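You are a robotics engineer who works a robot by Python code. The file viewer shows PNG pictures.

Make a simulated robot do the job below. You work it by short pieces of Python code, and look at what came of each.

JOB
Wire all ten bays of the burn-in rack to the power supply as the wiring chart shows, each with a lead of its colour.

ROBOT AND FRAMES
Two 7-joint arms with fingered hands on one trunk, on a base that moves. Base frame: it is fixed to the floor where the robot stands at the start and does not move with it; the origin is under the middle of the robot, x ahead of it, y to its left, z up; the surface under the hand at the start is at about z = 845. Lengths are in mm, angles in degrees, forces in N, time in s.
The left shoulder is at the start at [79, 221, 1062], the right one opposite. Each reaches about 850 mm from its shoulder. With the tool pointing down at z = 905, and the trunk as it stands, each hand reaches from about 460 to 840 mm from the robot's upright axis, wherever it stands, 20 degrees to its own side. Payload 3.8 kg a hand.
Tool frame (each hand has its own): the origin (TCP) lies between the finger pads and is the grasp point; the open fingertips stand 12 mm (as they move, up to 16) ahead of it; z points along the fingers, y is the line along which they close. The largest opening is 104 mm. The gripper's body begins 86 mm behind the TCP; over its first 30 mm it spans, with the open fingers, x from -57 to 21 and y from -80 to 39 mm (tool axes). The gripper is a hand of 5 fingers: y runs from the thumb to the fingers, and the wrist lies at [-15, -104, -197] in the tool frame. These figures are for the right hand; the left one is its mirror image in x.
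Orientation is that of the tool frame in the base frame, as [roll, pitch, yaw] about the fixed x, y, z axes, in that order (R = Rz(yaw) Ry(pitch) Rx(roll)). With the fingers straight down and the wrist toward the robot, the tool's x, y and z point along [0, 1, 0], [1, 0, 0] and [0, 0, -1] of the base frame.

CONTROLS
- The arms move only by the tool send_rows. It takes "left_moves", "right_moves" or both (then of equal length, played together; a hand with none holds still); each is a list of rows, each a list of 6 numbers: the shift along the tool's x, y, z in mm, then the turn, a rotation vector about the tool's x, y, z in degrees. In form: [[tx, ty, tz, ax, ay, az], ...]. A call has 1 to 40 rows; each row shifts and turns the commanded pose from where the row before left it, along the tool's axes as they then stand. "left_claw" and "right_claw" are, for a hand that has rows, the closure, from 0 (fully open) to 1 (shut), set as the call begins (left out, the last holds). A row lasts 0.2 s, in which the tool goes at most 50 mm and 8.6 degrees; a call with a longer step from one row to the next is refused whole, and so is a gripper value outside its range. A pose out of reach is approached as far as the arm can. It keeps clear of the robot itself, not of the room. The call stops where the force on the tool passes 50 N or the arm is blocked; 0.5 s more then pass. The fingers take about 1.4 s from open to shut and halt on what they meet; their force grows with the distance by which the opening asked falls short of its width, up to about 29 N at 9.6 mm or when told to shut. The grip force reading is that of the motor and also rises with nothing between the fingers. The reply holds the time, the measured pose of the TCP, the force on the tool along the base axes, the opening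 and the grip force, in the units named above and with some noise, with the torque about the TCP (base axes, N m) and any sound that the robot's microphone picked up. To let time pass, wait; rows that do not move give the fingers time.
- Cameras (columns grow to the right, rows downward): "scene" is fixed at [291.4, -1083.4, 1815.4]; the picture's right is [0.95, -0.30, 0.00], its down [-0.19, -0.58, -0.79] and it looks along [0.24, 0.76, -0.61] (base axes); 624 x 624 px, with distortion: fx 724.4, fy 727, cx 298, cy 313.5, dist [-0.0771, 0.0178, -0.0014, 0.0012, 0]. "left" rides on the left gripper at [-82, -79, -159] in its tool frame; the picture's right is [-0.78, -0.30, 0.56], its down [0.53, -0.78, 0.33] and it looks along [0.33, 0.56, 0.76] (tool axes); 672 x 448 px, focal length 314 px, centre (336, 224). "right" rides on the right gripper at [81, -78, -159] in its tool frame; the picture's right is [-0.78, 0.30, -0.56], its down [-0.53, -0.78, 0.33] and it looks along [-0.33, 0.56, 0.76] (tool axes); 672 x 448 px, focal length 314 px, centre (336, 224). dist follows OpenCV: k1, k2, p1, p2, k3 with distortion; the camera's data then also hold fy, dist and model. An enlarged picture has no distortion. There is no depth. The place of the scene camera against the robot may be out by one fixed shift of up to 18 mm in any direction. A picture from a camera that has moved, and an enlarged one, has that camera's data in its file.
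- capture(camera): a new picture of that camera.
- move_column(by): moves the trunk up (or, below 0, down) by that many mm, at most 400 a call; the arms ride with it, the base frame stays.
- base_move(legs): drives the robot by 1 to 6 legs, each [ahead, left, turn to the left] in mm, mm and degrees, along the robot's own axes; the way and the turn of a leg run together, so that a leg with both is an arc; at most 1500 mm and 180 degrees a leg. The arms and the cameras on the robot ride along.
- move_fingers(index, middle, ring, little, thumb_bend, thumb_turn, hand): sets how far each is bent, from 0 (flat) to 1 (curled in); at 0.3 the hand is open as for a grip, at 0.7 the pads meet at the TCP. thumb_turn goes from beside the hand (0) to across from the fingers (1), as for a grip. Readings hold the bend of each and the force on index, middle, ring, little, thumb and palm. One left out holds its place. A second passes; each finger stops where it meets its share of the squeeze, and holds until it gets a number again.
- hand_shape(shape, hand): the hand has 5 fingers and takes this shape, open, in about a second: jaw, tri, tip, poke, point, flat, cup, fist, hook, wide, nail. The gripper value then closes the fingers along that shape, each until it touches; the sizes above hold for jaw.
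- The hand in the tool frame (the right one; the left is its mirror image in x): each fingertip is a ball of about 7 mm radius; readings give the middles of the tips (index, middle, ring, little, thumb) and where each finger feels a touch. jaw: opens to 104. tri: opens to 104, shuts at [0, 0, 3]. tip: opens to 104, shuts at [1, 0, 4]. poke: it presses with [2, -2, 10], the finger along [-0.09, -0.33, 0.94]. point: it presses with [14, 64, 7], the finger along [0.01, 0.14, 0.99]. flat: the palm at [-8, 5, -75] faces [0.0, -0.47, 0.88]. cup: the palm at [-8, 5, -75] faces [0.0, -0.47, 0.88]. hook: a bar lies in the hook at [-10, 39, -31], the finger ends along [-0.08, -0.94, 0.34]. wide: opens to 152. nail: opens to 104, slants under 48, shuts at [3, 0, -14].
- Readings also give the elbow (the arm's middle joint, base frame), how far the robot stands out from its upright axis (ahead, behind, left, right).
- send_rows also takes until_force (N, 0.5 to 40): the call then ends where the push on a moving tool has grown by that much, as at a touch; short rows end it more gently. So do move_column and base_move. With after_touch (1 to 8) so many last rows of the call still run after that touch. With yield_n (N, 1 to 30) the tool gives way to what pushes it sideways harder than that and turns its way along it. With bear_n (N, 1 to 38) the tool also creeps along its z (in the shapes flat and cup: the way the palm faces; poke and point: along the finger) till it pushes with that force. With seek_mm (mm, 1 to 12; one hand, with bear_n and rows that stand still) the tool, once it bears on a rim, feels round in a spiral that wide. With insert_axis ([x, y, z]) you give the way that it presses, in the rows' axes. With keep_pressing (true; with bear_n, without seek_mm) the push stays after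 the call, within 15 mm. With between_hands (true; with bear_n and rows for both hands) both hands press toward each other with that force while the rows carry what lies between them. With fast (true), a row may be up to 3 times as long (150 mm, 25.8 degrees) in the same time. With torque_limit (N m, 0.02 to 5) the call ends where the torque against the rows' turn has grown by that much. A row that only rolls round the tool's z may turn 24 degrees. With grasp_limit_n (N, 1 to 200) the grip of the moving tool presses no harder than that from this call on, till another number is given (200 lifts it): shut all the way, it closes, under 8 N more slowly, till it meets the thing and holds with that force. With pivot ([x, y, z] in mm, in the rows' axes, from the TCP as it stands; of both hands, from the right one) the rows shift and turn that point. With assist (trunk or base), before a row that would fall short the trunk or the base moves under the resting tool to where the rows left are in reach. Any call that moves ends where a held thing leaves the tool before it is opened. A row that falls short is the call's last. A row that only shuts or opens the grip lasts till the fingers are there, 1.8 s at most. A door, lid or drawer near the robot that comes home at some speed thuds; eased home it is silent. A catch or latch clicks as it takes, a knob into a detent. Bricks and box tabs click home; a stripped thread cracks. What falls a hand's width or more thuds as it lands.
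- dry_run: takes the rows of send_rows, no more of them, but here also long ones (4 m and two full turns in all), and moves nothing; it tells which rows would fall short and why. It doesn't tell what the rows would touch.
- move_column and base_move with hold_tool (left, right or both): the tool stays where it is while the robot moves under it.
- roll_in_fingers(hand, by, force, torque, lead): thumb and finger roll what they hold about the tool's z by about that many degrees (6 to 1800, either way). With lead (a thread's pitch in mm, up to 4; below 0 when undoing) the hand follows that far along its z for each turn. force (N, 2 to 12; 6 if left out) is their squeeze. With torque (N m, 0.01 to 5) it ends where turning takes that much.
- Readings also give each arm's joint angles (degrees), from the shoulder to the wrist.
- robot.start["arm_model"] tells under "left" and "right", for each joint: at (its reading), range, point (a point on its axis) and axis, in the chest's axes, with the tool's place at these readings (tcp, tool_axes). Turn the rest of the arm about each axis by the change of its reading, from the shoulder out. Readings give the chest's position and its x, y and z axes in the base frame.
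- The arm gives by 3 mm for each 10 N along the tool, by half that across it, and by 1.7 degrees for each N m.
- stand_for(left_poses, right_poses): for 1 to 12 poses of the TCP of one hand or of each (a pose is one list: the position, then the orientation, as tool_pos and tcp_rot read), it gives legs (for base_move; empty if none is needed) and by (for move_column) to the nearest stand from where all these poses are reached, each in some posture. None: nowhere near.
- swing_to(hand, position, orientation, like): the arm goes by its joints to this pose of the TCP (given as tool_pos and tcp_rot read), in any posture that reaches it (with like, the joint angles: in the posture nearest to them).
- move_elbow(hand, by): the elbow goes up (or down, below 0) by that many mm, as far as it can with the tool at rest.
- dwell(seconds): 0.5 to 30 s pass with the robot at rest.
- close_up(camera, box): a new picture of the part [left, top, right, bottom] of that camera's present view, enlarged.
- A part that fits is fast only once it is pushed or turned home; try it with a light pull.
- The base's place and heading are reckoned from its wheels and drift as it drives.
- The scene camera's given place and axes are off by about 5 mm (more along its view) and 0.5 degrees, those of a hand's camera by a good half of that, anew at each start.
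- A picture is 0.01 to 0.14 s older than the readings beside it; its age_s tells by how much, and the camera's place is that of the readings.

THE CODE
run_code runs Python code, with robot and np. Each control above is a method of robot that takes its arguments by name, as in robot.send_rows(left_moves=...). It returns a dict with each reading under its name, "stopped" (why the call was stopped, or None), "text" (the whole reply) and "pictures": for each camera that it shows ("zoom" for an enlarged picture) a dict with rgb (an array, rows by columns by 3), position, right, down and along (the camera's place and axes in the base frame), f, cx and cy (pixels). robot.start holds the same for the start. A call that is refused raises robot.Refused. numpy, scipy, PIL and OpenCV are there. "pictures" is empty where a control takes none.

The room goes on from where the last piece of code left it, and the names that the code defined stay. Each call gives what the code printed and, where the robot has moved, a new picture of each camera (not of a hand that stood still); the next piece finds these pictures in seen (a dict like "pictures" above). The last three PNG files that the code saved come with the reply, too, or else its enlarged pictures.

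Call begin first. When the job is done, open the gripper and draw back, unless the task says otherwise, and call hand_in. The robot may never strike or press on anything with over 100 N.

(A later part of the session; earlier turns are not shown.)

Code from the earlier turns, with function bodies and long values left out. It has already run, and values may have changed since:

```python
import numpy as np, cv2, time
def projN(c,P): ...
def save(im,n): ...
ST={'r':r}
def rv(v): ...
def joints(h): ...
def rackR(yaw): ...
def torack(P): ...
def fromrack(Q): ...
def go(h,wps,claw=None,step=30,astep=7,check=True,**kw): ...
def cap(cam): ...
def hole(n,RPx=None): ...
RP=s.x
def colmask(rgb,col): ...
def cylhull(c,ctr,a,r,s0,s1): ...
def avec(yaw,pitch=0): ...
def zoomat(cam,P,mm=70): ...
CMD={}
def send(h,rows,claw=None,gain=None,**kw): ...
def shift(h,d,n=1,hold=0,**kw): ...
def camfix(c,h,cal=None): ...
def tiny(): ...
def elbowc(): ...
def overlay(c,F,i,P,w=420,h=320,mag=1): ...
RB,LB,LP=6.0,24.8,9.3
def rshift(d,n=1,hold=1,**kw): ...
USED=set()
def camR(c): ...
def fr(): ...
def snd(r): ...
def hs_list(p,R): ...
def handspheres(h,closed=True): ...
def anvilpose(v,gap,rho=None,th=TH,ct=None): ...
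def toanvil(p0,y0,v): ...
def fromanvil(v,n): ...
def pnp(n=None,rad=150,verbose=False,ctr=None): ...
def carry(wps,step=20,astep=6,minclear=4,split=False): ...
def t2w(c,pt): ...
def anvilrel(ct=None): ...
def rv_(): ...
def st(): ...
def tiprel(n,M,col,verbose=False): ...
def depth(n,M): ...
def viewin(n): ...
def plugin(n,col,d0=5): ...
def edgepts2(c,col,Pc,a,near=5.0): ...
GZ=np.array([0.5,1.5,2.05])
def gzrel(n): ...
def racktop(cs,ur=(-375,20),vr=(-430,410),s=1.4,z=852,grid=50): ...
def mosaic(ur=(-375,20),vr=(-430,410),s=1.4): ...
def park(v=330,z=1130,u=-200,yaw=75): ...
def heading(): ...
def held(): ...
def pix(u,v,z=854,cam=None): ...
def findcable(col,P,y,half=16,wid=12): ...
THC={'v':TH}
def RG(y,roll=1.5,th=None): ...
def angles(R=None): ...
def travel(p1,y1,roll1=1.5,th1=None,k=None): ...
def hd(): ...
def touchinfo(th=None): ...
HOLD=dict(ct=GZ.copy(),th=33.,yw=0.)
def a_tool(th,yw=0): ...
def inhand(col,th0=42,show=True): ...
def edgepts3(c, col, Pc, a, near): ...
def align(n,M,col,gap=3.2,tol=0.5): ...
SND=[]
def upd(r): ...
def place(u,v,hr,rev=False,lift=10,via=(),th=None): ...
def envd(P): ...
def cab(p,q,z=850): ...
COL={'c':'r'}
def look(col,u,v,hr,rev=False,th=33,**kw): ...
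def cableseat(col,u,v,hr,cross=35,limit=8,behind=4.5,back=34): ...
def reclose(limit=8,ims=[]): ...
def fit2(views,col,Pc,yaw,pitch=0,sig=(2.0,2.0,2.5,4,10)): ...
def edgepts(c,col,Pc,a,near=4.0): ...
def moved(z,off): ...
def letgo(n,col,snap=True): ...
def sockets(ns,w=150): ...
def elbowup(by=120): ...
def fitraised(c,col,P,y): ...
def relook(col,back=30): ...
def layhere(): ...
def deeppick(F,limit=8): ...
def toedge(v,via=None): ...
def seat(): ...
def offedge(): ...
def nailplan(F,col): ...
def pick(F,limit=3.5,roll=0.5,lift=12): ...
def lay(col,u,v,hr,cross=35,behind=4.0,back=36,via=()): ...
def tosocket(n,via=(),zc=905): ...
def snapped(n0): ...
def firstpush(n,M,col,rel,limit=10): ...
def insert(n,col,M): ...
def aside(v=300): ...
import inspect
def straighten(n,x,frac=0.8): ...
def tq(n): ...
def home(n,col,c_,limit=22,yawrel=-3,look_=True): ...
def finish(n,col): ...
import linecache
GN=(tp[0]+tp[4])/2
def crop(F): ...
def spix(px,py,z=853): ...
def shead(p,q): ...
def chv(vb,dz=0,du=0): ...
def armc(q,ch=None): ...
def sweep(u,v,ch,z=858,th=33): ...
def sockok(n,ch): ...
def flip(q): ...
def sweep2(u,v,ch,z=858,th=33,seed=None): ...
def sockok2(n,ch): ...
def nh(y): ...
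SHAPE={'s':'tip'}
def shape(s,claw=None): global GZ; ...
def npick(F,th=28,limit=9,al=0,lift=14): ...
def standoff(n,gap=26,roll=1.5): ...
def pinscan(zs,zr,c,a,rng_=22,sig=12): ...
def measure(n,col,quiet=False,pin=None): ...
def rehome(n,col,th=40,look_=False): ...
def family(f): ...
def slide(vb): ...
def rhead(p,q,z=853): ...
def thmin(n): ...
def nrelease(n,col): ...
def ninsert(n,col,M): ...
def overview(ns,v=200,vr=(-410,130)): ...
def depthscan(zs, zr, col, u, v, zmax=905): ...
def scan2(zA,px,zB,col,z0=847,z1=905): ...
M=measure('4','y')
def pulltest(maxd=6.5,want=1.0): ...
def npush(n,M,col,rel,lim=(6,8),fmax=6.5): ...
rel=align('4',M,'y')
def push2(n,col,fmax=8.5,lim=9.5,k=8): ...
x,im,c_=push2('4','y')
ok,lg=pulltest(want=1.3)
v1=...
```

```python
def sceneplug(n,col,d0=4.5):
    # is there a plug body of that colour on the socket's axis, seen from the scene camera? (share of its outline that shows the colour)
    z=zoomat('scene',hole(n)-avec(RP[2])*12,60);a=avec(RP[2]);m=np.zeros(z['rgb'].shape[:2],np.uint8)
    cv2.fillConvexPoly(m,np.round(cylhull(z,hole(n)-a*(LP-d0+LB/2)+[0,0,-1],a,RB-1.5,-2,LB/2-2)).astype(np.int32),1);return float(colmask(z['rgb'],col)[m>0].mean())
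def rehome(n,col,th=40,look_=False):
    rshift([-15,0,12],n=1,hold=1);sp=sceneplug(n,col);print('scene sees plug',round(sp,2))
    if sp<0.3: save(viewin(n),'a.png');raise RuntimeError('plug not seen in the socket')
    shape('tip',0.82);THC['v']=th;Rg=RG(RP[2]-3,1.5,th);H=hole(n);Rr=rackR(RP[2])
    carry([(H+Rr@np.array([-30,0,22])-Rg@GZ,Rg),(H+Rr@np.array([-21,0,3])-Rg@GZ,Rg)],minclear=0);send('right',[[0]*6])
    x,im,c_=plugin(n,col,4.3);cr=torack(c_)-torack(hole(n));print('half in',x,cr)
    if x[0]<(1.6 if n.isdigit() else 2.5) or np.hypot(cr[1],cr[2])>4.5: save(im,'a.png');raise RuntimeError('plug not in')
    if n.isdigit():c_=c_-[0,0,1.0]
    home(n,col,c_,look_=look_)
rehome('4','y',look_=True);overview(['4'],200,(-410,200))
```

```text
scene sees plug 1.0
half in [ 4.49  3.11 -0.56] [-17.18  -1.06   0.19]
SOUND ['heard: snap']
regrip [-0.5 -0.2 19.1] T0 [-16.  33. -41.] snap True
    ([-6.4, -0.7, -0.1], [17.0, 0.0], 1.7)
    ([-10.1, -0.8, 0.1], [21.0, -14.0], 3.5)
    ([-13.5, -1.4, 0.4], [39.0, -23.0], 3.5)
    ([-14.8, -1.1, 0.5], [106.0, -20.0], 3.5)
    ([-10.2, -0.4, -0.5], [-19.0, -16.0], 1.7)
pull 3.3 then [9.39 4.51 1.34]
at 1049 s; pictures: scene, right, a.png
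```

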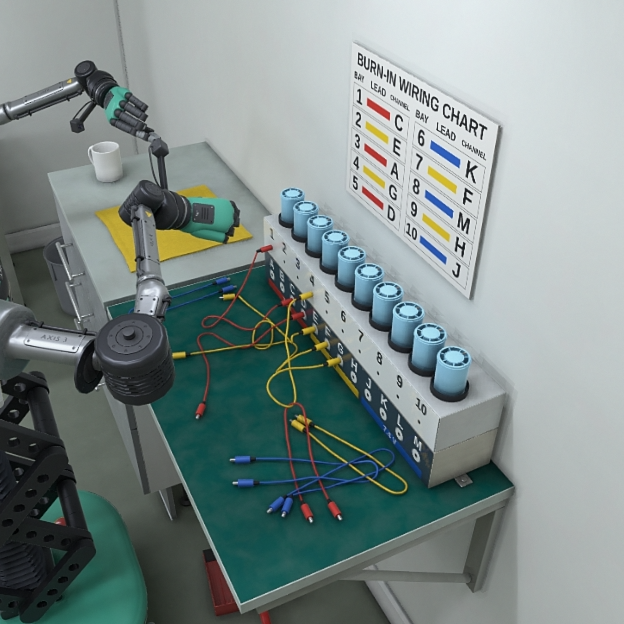

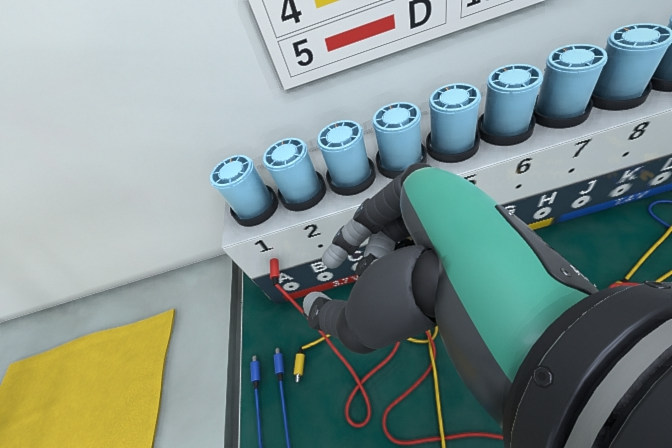

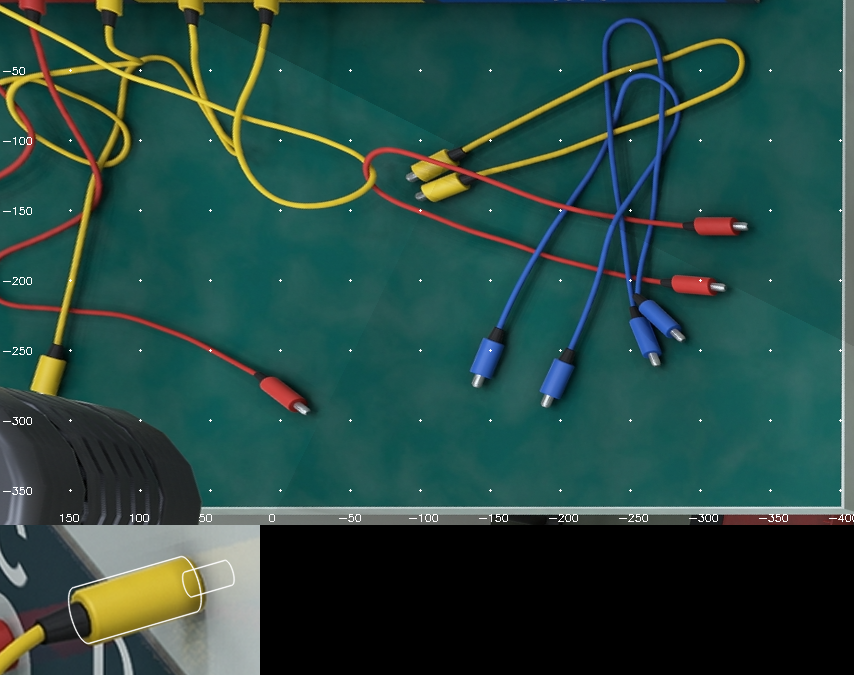

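```python
carry(travel(fromrack([-230,-120,1000]),110,1.0,33),step=40,astep=8)
F=look('b',-270,-198,160);ims=[crop(F)];print(joints('right'),elbowc());save(ims[0],'a.png')
```

```text
look [-271.96 -197.46  853.  ] hand heading 156.0 inl 0.9
nails: along 0 open 20 shift 0 clear 20 between 0 raised 0.0
[ 78.1  55.6 -88.4  43.6 132.8 -99.3 -73.9] 174
at 1054 s; pictures: scene, right, a.png
```

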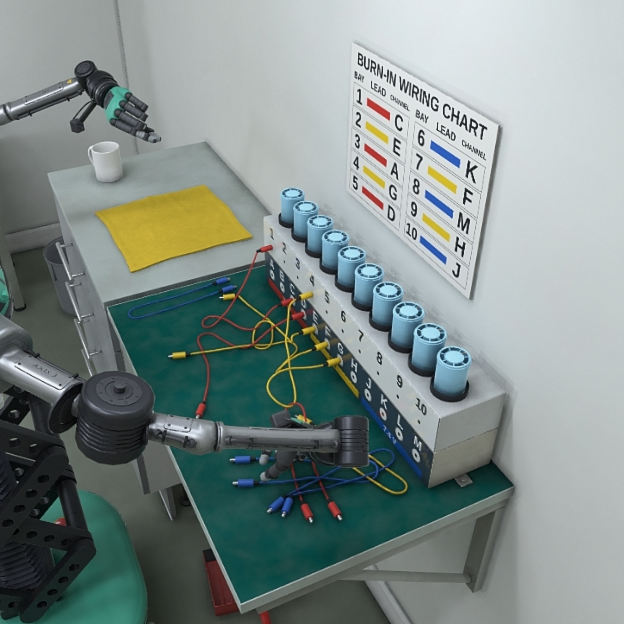

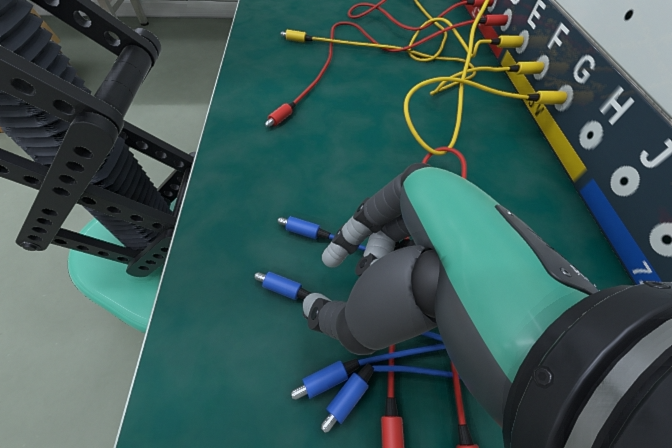

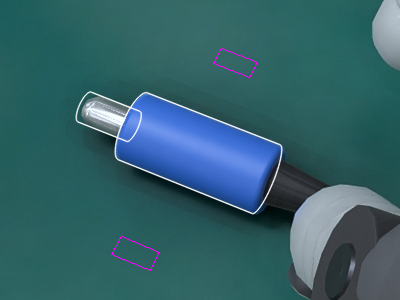

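```python
shape('nail');npick(F,th=31,limit=8,al=-2);HOLD.update(ct=np.array([2.5,0.0,-12.5]),th=29,yw=4)
tosocket('J',via=[(-245,-160,893),(-190,-130,900),(-130,-135,900)]);M=measure('J','b');save(M['im'],'a.png');print(joints('right'),angles())
```

```text
down 851.7 [3.1, 0.0, 0.0, 0.1, 0.2, 0.1] [-0.44 -0.62  4.48] [[-2.8, 20.9, -8.7], None, None, None, None]
[ 0.19  0.   -0.07] [ 1.7  0.9 22.8] [3.2, 0.0, 0.0, 0.0, 3.2, 0.0] 6.7 [4.1, 9.5, -14.4] [3.1, -13.3, -15.0] None
[ 0.12  0.15 -0.45] [ 1.4  2.3 22.7] [2.9, 0.1, 0.1, 0.0, 2.9, 0.0] 6.1 [4.0, 9.4, -13.1] [3.1, -13.3, -15.0] None
J tip rel [-20.02  -0.44  -2.19] yaw -6.5 pitch -7.5 n [39.2  8. ] pin (np.float64(0.8), np.float64(-6.0), 0.6, False) pnp ['7', '8', '9', 'H', 'J', 'K', 'L'] scene True hold [  4.54  -0.08 -11.76] 37.0 -2.8
[ 75.2  42.  -85.1  78.8  32.2 -86.5 147.4] (np.float64(3.5824389963714225), np.float64(29.912915424288634), np.float64(1.466845950671303))
at 1075 s; pictures: scene, right, a.png
```

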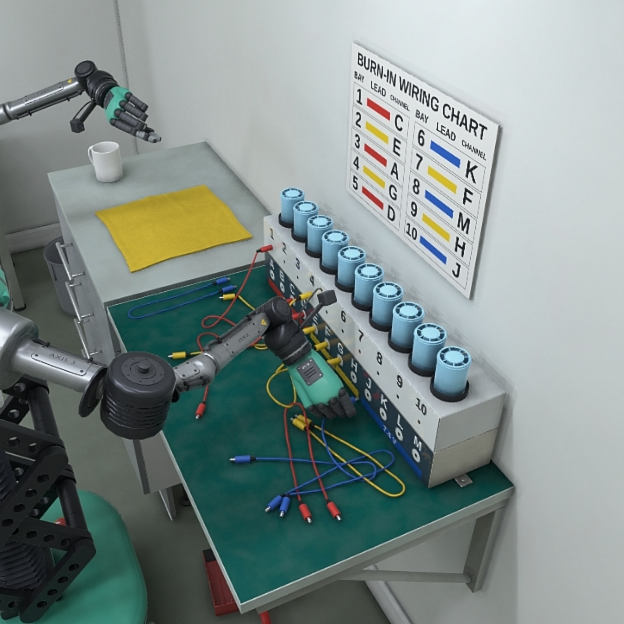

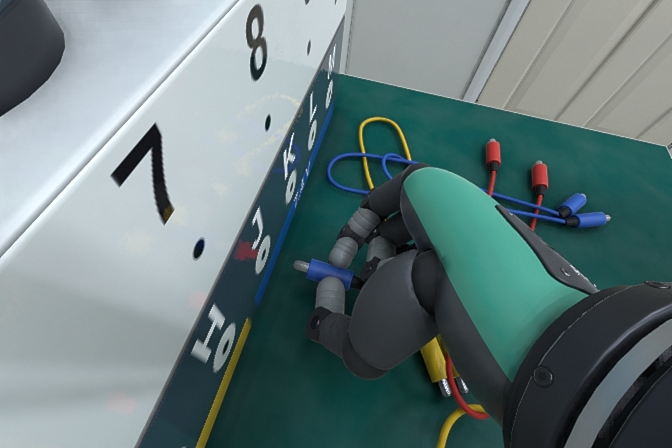

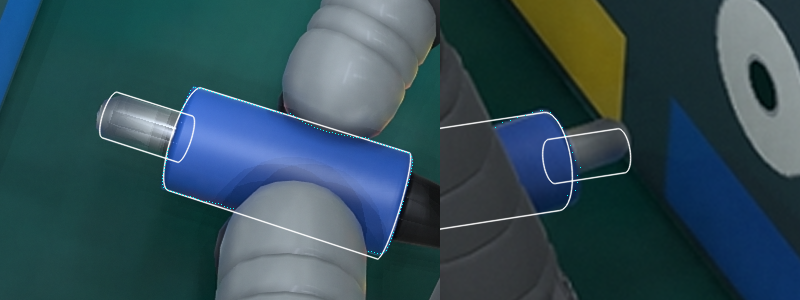

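```python
src=inspect.getsource(measure).replace("(pin is None and F['n'][1]<6 and s>0.45)","(pin is None and (s>0.6 or F['n'][1]<6 and s>0.45))");exec(src)
linecache.cache['msrc']=(len(src),None,src.splitlines(True),'msrc');exec(compile(src,'msrc','exec'))
HOLD.update(th=31,yw=1);carry([standoff('J',gap=20)]);send('right',[[0]*6]);M=measure('J','b');save(M['im'],'a.png');print(angles())
```

```text
J tip rel [-16.77   0.87   0.25] yaw -2.1 pitch -1.7 n [40.4  8.1] pin (np.float64(0.8), np.float64(-6.0), 0.6, True) pnp ['7', '8', '9', 'H', 'J', 'K', 'L'] scene True hold [  4.69  -0.19 -11.99] 32.4 -0.9
(np.float64(6.481271071496309), np.float64(31.0016533727203), np.float64(1.4935647125980263))
at 1075 s; pictures: scene, right, a.png
```

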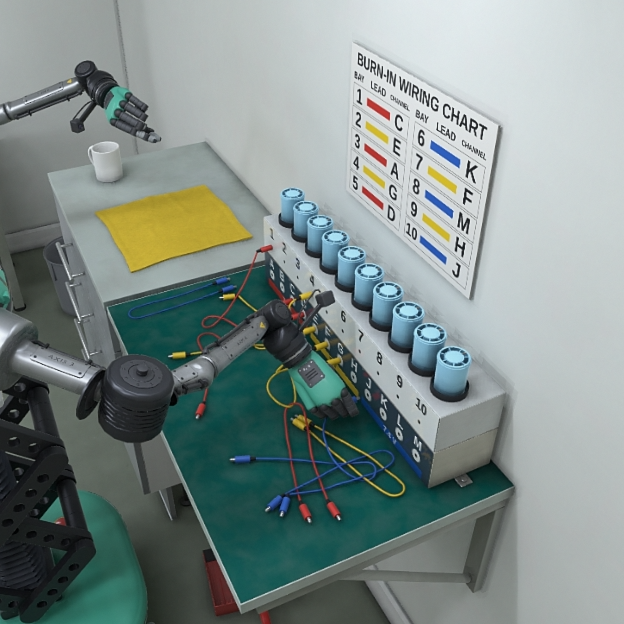

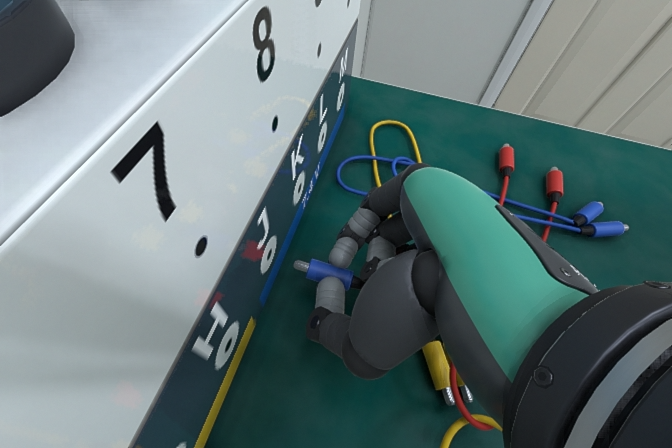

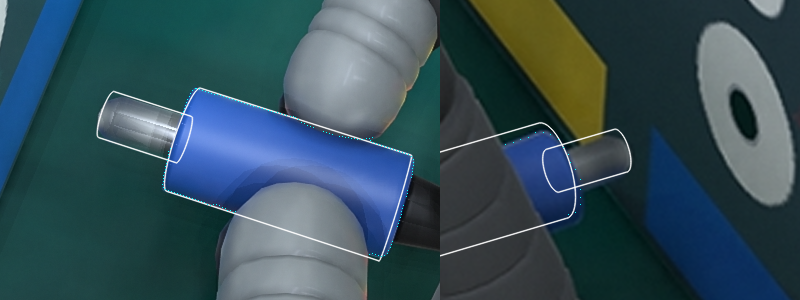

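```python
def bodyscan(zs,zr,tip,a,col):
    rgb=cv2.GaussianBlur(np.ascontiguousarray(zs['rgb']),(0,0),0.6);m0=cv2.GaussianBlur(colmask(rgb,col).astype(np.float32),(0,0),0.7)
    los=tip-zr['position'];los/=np.linalg.norm(los);ax=np.cross(a,los);ax/=np.linalg.norm(ax);out=[]
    T,S=np.meshgrid(np.arange(-LP-9,-LP-0.5,0.3),np.arange(-9,9.01,0.25))
    for ph in np.arange(-16,16.1,0.5):
        aa=rv(ax*ph)@a;l2=tip-zs['position'];b=np.cross(aa,l2);b/=np.linalg.norm(b)
        u,v=projN(zs,tip+T[...,None]*aa+S[...,None]*b);m=cv2.remap(m0,u,v,cv2.INTER_LINEAR)
        top=m[(S*np.sign(b[2])>0)];St=np.abs(S[(S*np.sign(b[2])>0)])
        out.append((float((m*np.clip((RB-0.1-np.abs(S))/0.5,-1,1)).sum()/m.size),ph,aa))
    sc=np.array([o[0] for o in out]);w=np.exp((sc-sc.max())/0.0015-0.5*(np.array([o[1] for o in out])+4)**2/36);ph=float((w*[o[1] for o in out]).sum()/w.sum())
    return sc.max(),ph,rv(ax*ph)@a
zr,zs=M['views'];s,ph,aa=bodyscan(zs,zr,M['tip'],M['a'],'b');print(s,ph,np.degrees(np.arctan2(aa[1],aa[0]))-RP[2],np.degrees(np.arcsin(aa[2])))
Fk=dict(c=M['tip']-aa*21.7,a=aa,E=M['E']);save(np.hstack([overlay(zr,Fk,0,M['c']+aa*8,440,300),overlay(zs,Fk,1,M['c']+aa*21,360,300,2.5)]),'a.png')
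```

```text
0.26403949542873306 2.0012662428244905 -2.910881984887639 -3.57753610457353
at 1075 s; pictures: a.png
```

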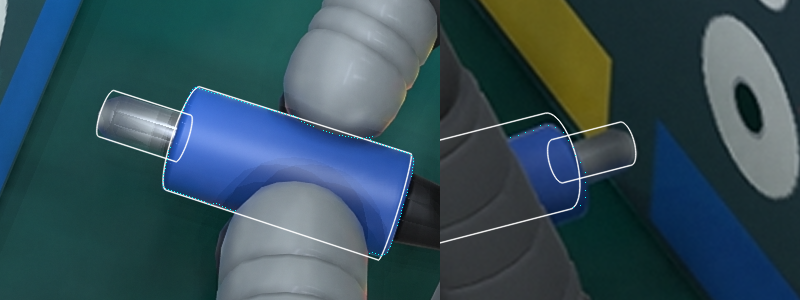

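```python
def redef(fn,old,new):
    src=inspect.getsource(fn);assert old in src,old;src=src.replace(old,new);nm='src_%s_%d'%(fn.__name__,len(linecache.cache))
    linecache.cache[nm]=(len(src),None,src.splitlines(True),nm);exec(compile(src,nm,'exec'),globals())
redef(npush,"np.clip(pit+3,0,12)","np.clip(pit+6.5,0,13)")
def ninsert(n,col,M):
    rel=align(n,M,col);n0=len(SND);x,im,c_=npush(n,M,col,rel)
    if not snapped(n0) and held() and x[0]<4.3: x,im,c_=push2(n,col) if fr()[0]>-8.5 else (x,im,c_)
    v1=viewin(n)
    if not held(): save(np.hstack([im,v1]),'a.png');raise RuntimeError('lost')
    ok,lg=pulltest(want=1.2);print('pull test',ok,lg)
    if not ok or x[0]<(2.5 if n.isdigit() else 3.4): save(np.hstack([im,v1]),'a.png');raise RuntimeError('not started')
    rshift([3.0,0,0],hold=2);USED.add(n);send('right',[[0]*6]*2,claw=1.0,grasp_limit_n=3);send('right',[[0]*6]*3,claw=0.80)
    rshift([-10,0,12],n=1,hold=0);rshift([-25,0,16],n=1,hold=0);rehome(n,col)
ninsert('J','b',M);overview(['J'],200,(-410,100))
```

```text
align [[-5.5, 0.4, -0.2], [-3.5, -0.5, -0.4], [-3.4, -0.3, 0.1]]
pitch 0.5 turned 5.4 lifted 1.6
   ([-2.6, -1.0, -0.1], [3.3, 3.3, 21.8], [-22.3, 1.6, 1.1])
   ([-1.8, -0.8, -0.3], [3.6, 3.1, 22.4], [-21.5, 1.5, 4.5])
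   ([-3.8, 0.3, 0.0], [3.7, 3.3, 22.4], [-20.5, 0.7, 4.3])
   ([-4.7, -0.1, 0.2], [4.6, 3.7, 23.0], [-19.4, 0.6, 4.9])
   ([-4.8, -0.5, -0.3], [4.7, 4.0, 21.5], [-18.3, 1.2, 4.6])
   ([-6.7, -0.5, -0.4], [4.6, 3.1, 22.6], [-17.3, 0.8, 5.3])
depth [  3.37   1.49 -10.  ]
   ([-7.0, 0.0, -0.4], [4.0, 3.9, 22.7], [3.5, 1.6, -9.3], [-37.0, -17.0])
   ([-7.1, -0.6, -0.3], [4.9, 2.1, 21.6], [4.2, 8.7, 9.1], [-6.0, 61.0])
   ([-7.2, -0.0, -0.4], [4.8, 1.4, 21.6], [4.3, 8.7, 8.8], [-19.0, 35.0])
   ([-7.7, 0.9, -0.5], [5.0, 3.6, 22.4], [4.6, 7.7, 6.8], [3.0, 8.0])
   ([-7.7, 1.3, -1.1], [5.3, 3.5, 22.4], [5.5, 4.7, 1.2], [-20.0, -11.0])
   ([-7.9, 1.3, -1.4], [5.2, 4.8, 22.4], [5.5, 4.7, 1.0], [17.0, 10.0])
   ([-7.4, 0.1, -0.6], [4.3, 4.2, 22.4], [4.6, 6.5, 7.7], [18.0, 12.0])
   ([-7.8, -0.1, -1.0], [5.1, 4.7, 22.4], [4.8, 5.6, 5.2], [-25.0, 16.0])
pull test True [-3.0, -1.0, -0.6, -0.5, 1.7]
scene sees plug 1.0
half in [ 5.07  3.78 -0.96] [-16.59  -1.26   0.32]
SOUND ['heard: snap']
regrip [ 0.3 -0.7 20.4] T0 [ -3. -20.   7.] snap True
pull 1.7 then [9.74 3.07 2.22]
at 1120 s; pictures: scene, right, a.png
```

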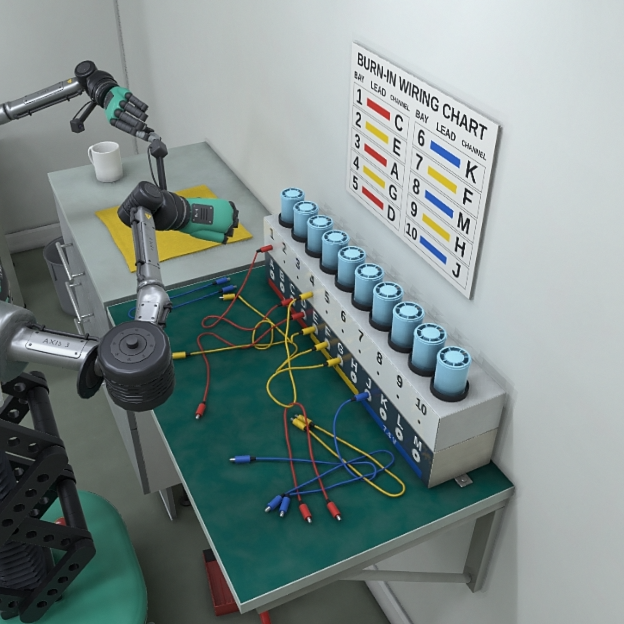

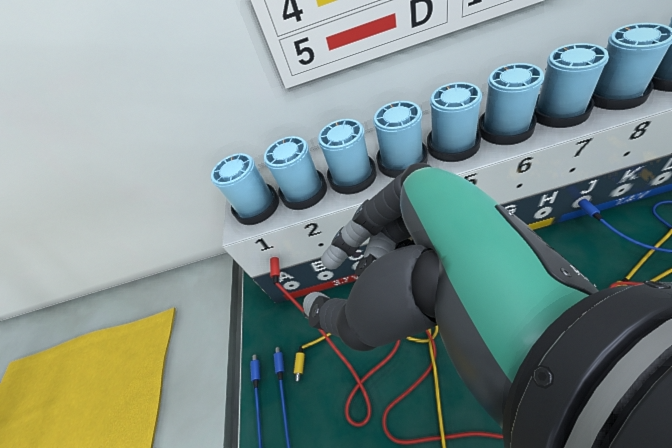

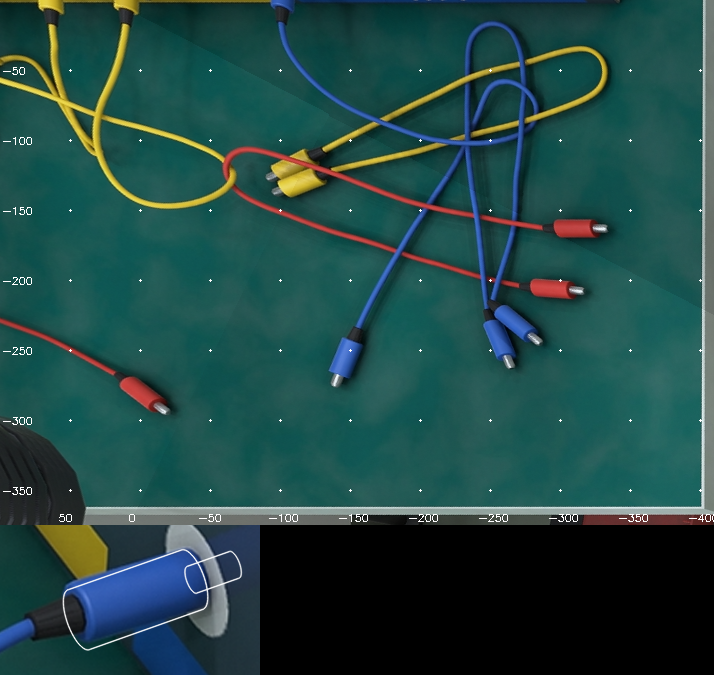

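```python
redef(push2,"if not held() or fr()[0]<-fmax or snapped(n0):break","if not held() or fr()[0]<-fmax or snapped(n0) or (i>0 and x[0]>(3.8 if n.isdigit() else 4.15) and fr()[0]<-6.3):break")
redef(push2,"k=8","k=5")
family('B')
F=look('r',-162,-310,-90);save(crop(F),'a.png');print(joints('right'),elbowc())
```

```text
swing 90 [[116.0, 88.0, -101.0, 136.0, 24.0, 4.0, 71.0], [123.0, 96.0, -109.0, 121.0, -92.0, 68.0, 29.0], [133.0, 60.0, -123.0, 125.0, -110.0, 112.0, -4.0]]
look [-165.94 -311.46  853.  ] hand heading -90.1 inl 0.93
nails: along 0 open 20 shift 0 clear 20 between 0 raised 0.0
[  89.2   26.2 -119.5   28.8  -91.4  108.3   10.8] 92
at 1132 s; pictures: scene, right, a.png
```

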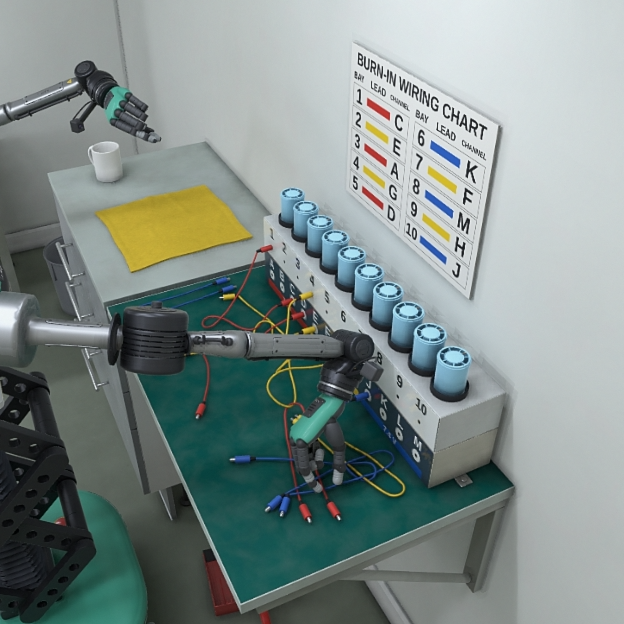

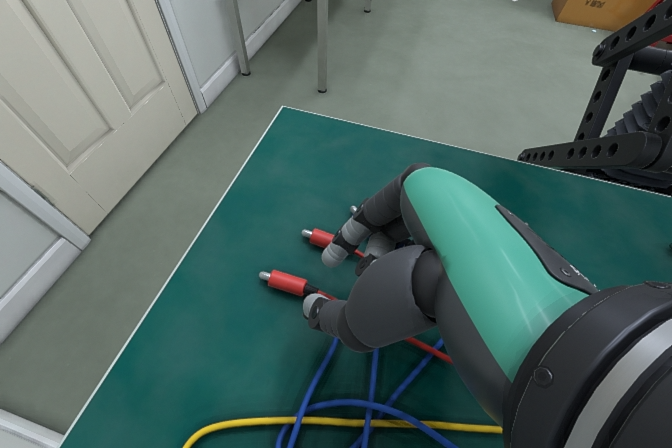

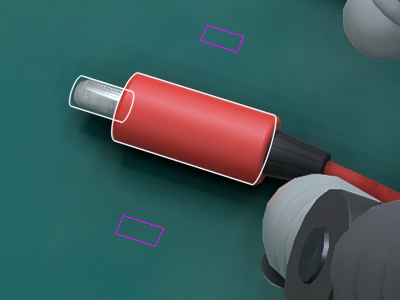

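```python
def nplace(wps,th=None,step=15):
    # wps: (u,v,z,heading) of the pinch; the last one is where the plug is set down
    th=angles()[1] if th is None else th;w=[]
    for u,v,z,h in wps:
        R=RG(nh(h+RP[2]),0.5,th);w.append((fromrack([u,v,z])-R@GZ,R))
    carry(w,step=step,astep=5,minclear=-25);ok=held();f=fr()
    z=(CMD['right'][0]+CMD['right'][1]@GZ)[2];shift('right',[0,0,860-z],n=2);shift('right',[0,0,-6],n=4,until_force=1.5)
    send('right',[[0]*6]*3,claw=0.79 if SHAPE['s']=='nail' else 0.81);shift('right',[0,0,40],n=2);print('placed',ok,f);return ok
shape('nail');npick(F,th=25,limit=8)
nplace([(-170,-290,905,-75),(-190,-200,935,-40),(-200,-100,930,-5),(-205,-10,905,15),(-185,50,872,20)])
overview(['J'],200,(-410,200))
```

```text
Traceback (most recent call last):
  File "code167", line 9, in <module>
    shape('nail');npick(F,th=25,limit=8)
                  ~~~~~^^^^^^^^^^^^^^^^^
  File "code129", line 14, in npick
    z0=(CMD['right'][0]+CMD['right'][1]@GN)[2];ff_=r['right_finger forces'];print('down',round(z0,1),ff_,fr(),r['right_touch'])
                                                                                                              ~^^^^^^^^^^^^^^^
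KeyError: 'right_touch'
at 1142 s; pictures: scene, right
```

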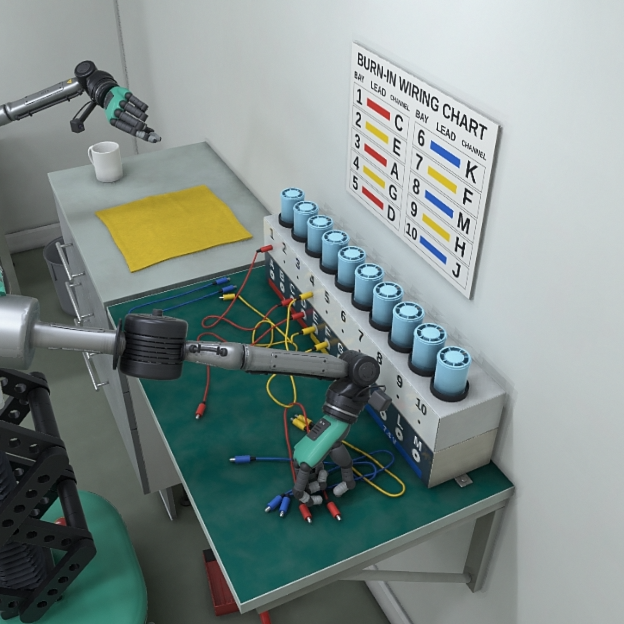

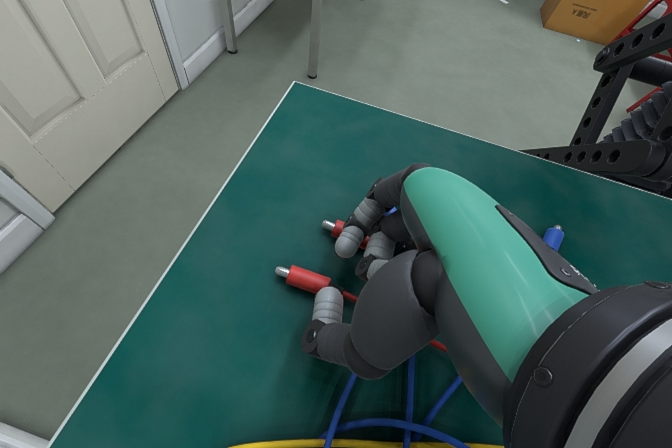

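```python
print(joints('right'),torack(CMD['right'][0]+CMD['right'][1]@GN),ST['r']['text'][:300])
redef(npick,"r['right_touch'])","r.get('right_touch'))")
redef(npick,"if z0>854.5 or max(ff_[1:4])>0.8:","if z0>854.5 or max(ff_[1:4])>0.8 or fr()[2]<1:")
shift('right',[0,0,50],n=2);slide(105);tiny();print(joints('right'))
```

```text
[  83.2   21.2 -119.7   11.6  -88.3  104.8   -1.7] [-167.42 -295.73  871.01] time_s: 1141.7
left_tool_pos: [435.7, 349.8, 1191.6]
left_tcp_rot: [146.0, -52.5, 7.8]
left_ft_force: [-0.7, -1.0, -0.5]
left_mean force: [-0.2, -0.05, 0.05]
left_wrist_torque: [-0.02, 0.02, 0.0]
left_width: 18.8
left_grip_force: 0.1
left_shape: tip
left_bend: [0.62, 0.93, 0.95, 0.96, 0.63, 1.0]
lef
base None [0.7, -63.0, 7.0] [-682.04  101.72    0.  ]
locate ['2', '3', 'A', 'B', '5', '6', '7', 'H', '10'] [-0.99  0.24  0.06 -1.68] rms 0.37
[-0.14 -0.56 -0.07 -1.68]
[ 122.8   71.8 -123.1  117.2 -103.5   34.4 -108.6]
at 1151 s; pictures: scene, right, left
```

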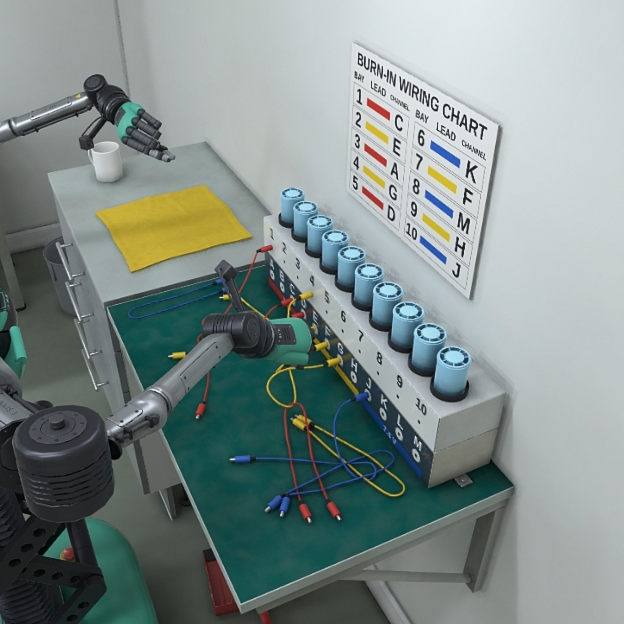

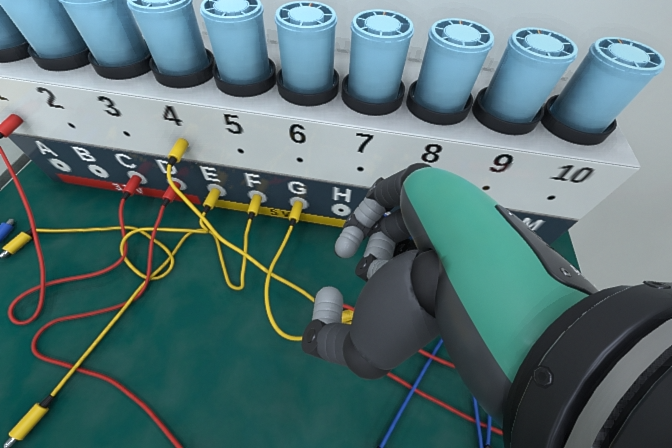

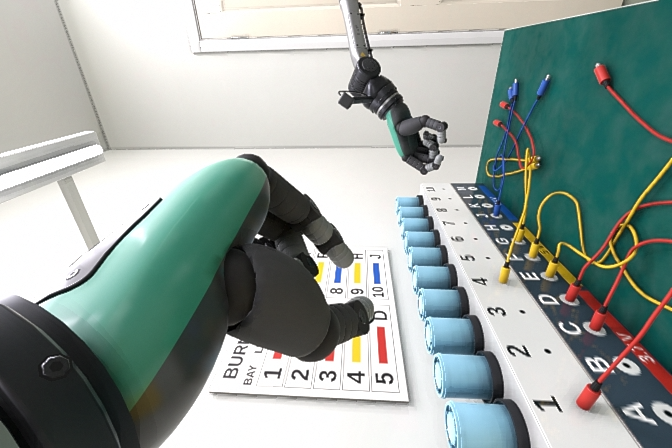

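```python
shape('tip');F=look('r',-166,-311,-90);im=crop(F)
shape('nail');npick(F,th=25,limit=8)
nplace([(-170,-290,905,-75),(-190,-200,935,-40),(-200,-100,930,-5),(-205,-10,905,15),(-185,50,872,20)])
overview(['J'],100,(-410,200))
```

```text
look [-167.42 -311.16  853.  ] hand heading -90.1 inl 0.94
nails: along 0 open 20 shift 0 clear 20 between 0 raised 0.0
down 853.3 [2.4, 0.5, 0.0, 0.0, 0.1, 0.0] [-0.44 -0.29  2.94] [[-2.5, 20.8, -8.7], [-9.8, 0.6, -23.9], None, None, None]
[ 0.24  0.1  -0.2 ] [ 1.1  0.6 22.3] [3.1, 0.0, 0.1, 0.1, 3.2, 0.0] 7.7 [3.9, 10.5, -14.4] [3.7, -11.8, -15.0] None
placed True [-0.25  0.44  0.4 ]
at 1185 s; pictures: scene, right, a.png
```

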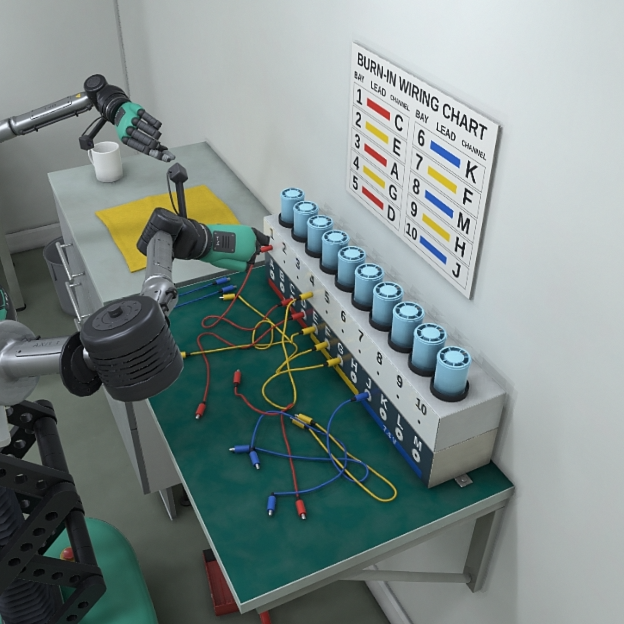

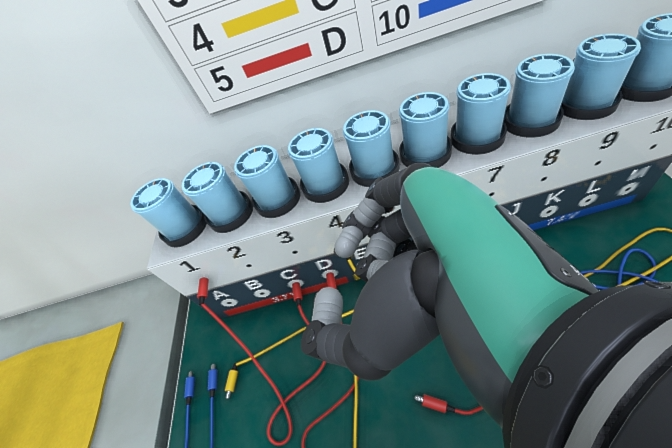

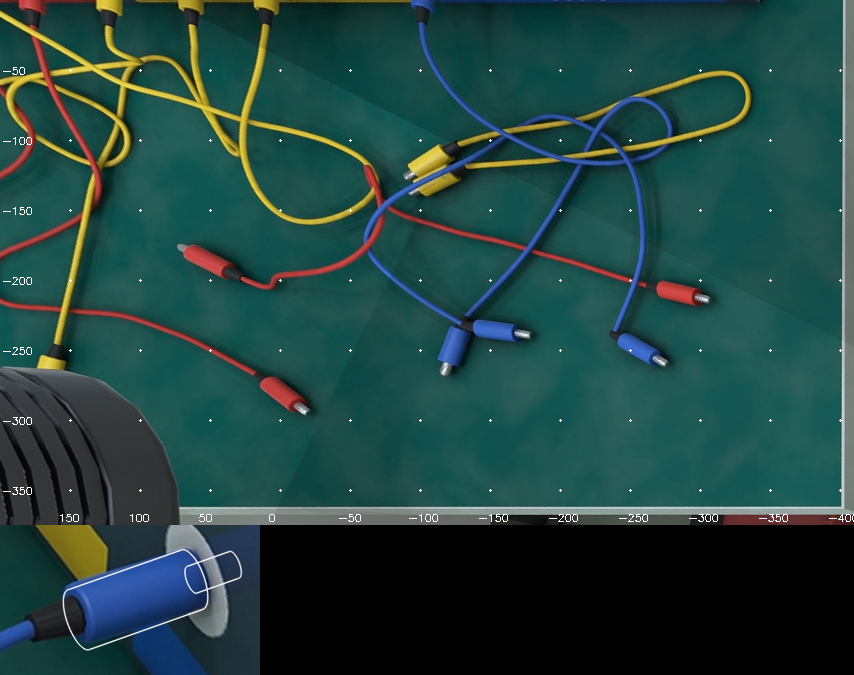

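```python
save(mosaic((-290,-30),(-345,20),3.0),'a.png')
```

```text
at 1185 s; pictures: a.png
```

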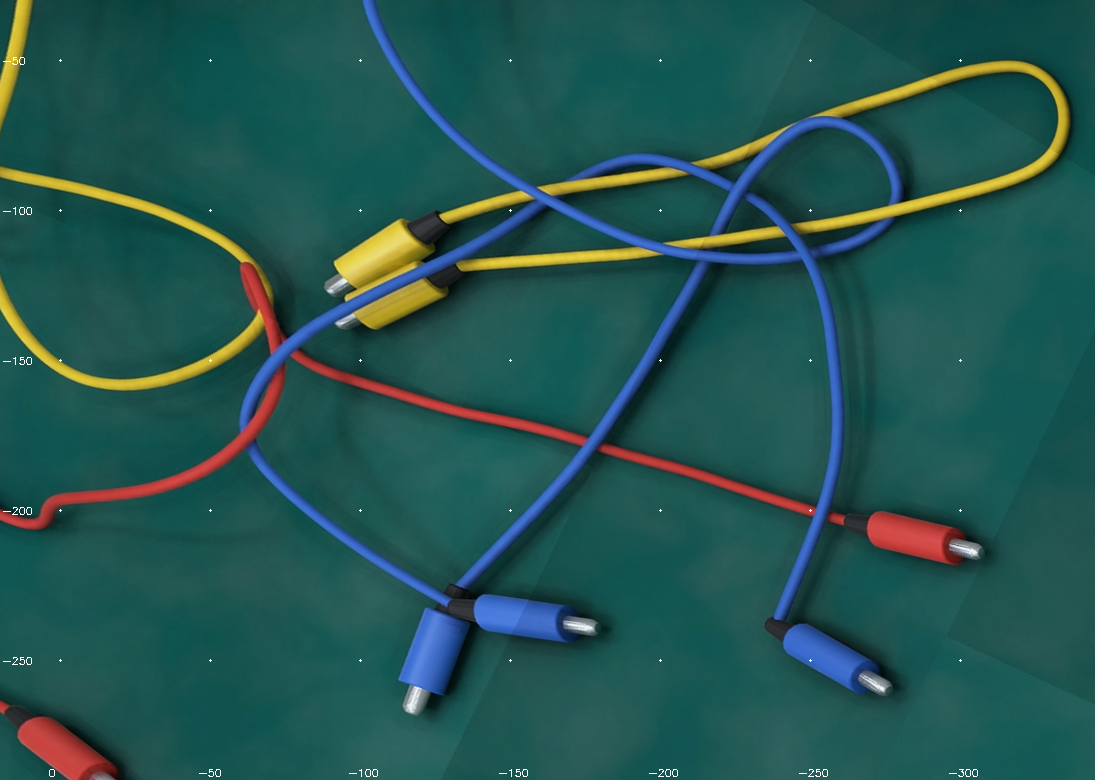

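```python
def fetch(col,u,v,hr,n,via,th=31,al=-1.5,zc=None):
    if SHAPE['s']!='tip':shape('tip')
    F=look(col,u,v,hr);im=crop(F);shape('nail');npick(F,th=th,limit=8,al=al);HOLD.update(ct=np.array([2.5-0.9*(al+1),0.0,-12.5]),th=29,yw=2)
    tosocket(n,via=via,zc=zc or (965 if n.isdigit() else 905));M=measure(n,col);save(np.hstack([im,M['im']]),'a.png');print(joints('right'),np.round(angles(),1));return M
M=fetch('b',-250,-257,-120,'M',[(-225,-285,893),(-150,-298,902)])
```

```text
look [-254.02 -257.01  853.  ] hand heading -119.5 inl 0.88
nails: along 0 open 20 shift 0 clear 20 between 0 raised 0.0
down 853.6 [0.0, 0.1, 0.0, 0.0, 0.1, 0.0] [ 0.6   0.17 -0.14] None
Traceback (most recent call last):
  File "code171", line 5, in <module>
    M=fetch('b',-250,-257,-120,'M',[(-225,-285,893),(-150,-298,902)])
  File "code171", line 3, in fetch
    F=look(col,u,v,hr);im=crop(F);shape('nail');npick(F,th=th,limit=8,al=al);HOLD.update(ct=np.array([2.5-0.9*(al+1),0.0,-12.5]),th=29,yw=2)
                                                ~~~~~^^^^^^^^^^^^^^^^^^^^^^^
RuntimeError: fingers stand on something
at 1204 s; pictures: scene, right, 5044_zoom.png
```

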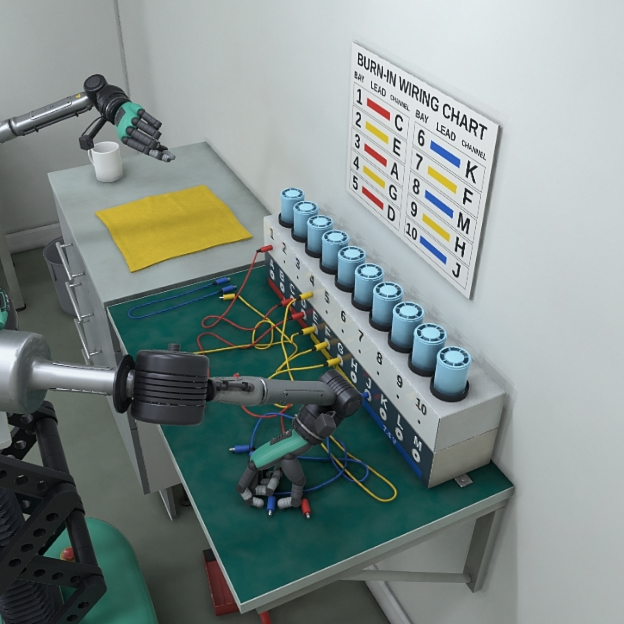

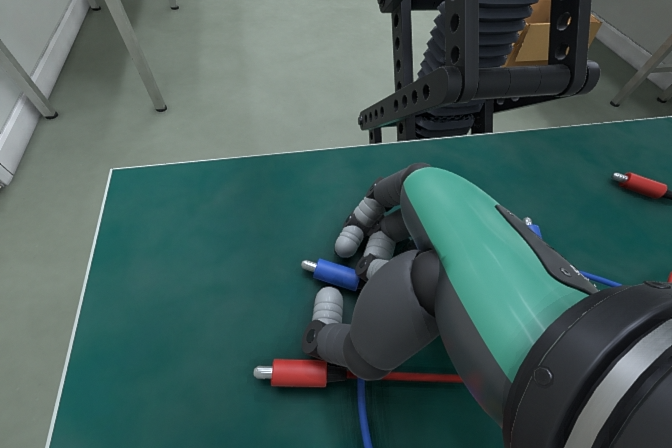

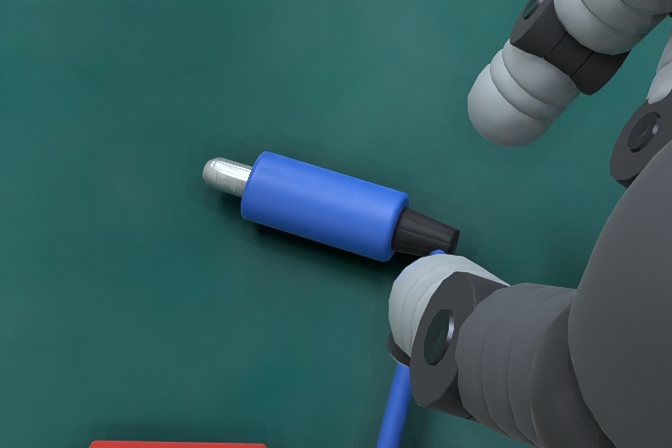

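```python
def nclose(limit=8,lift=14):
    for i in range(10):
        if fr()[2]>2.0:break
        r=shift('right',[0,0,-1.2],n=1,hold=2)
    r=ST['r'];z0=(CMD['right'][0]+CMD['right'][1]@GN)[2];ff_=r['right_finger forces'];print('down',round(z0,1),ff_,fr(),r.get('right_touch'))
    if z0>854.8 or max(ff_[1:4])>0.8 or fr()[2]<1: raise RuntimeError('fingers stand on something')
    send('right',[[0]*6]*5,claw=1.0,grasp_limit_n=5);shift('right',[0,0,lift],n=2,hold=1);send('right',[[0]*6]*3,claw=1.0,grasp_limit_n=limit);st()
    if not held():raise RuntimeError('not held')
def npick(F,th=28,limit=8,al=0,lift=14,sh=0):
    y=F['y'];Rg=RG(y,0.5,th);THC['v']=th;Pc=np.r_[F['p'][:2],856.]+al*avec(y)+sh*avec(y+90);GL['F']=F
    go('right',[(Pc+[0,0,20]-Rg@GN,Rg),(Pc+[0,0,4]-Rg@GN,Rg)],claw=0.79);send('right',[[0]*6])
    shift('right',[0,0,-10],n=7,until_force=2.5);send('right',[[0]*6]*2);nclose(limit,lift)
GL={}
def bring(col,n,via,al=-1.5,zc=None,im=None):
    HOLD.update(ct=np.array([2.5-0.9*(al+1),0.0,-12.5]),th=29,yw=2);COL['c']=col
    tosocket(n,via=via,zc=zc or (965 if n.isdigit() else 905));M=measure(n,col);save(M['im'] if im is None else np.hstack([im,M['im']]),'a.png');print(joints('right'),np.round(angles(),1));return M
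def fetch(col,u,v,hr,n,via,th=31,al=-1.5,zc=None):
    if SHAPE['s']!='tip':shape('tip')
    F=look(col,u,v,hr);im=crop(F);save(im,'a.png');shape('nail');npick(F,th=th,limit=8,al=al);return bring(col,n,via,al,zc,im)
nclose();M=bring('b','M',[(-225,-285,893),(-150,-298,902)])
```

```text
down 851.9 [1.2, 0.1, 0.1, 0.0, 2.2, 0.0] [-0.16  0.27  2.4 ] [[-3.1, 20.9, -8.3], None, None, None, [-2.4, -21.8, -6.5]]
[-0.06  0.01 -0.32] [ 2.6  0.8 21.9] [3.1, 0.1, 0.0, 0.0, 3.3, 0.1] 6.7 [4.4, 8.7, -14.4] [1.4, -13.2, -15.3] None
[-0.37  0.13 -0.4 ] [ 1.9  2.1 22.3] [3.3, 0.0, 0.0, 0.0, 3.2, 0.0] 6.8 [4.4, 8.7, -14.4] [2.8, -13.6, -14.6] None
M tip rel [-23.33  -2.44  -1.56] yaw -3.1 pitch -5.5 n [37.5  7.8] pin (np.float64(0.95), np.float64(-3.5), 0.6, True) pnp ['9', '10', 'L', 'M'] scene True hold [  2.01   0.25 -13.87] 35.3 -1.3
[ 100.3   44.  -125.    77.3 -128.5   67.   -25.4] [ 5.4 30.   1.5]
at 1215 s; pictures: scene, right, a.png
```

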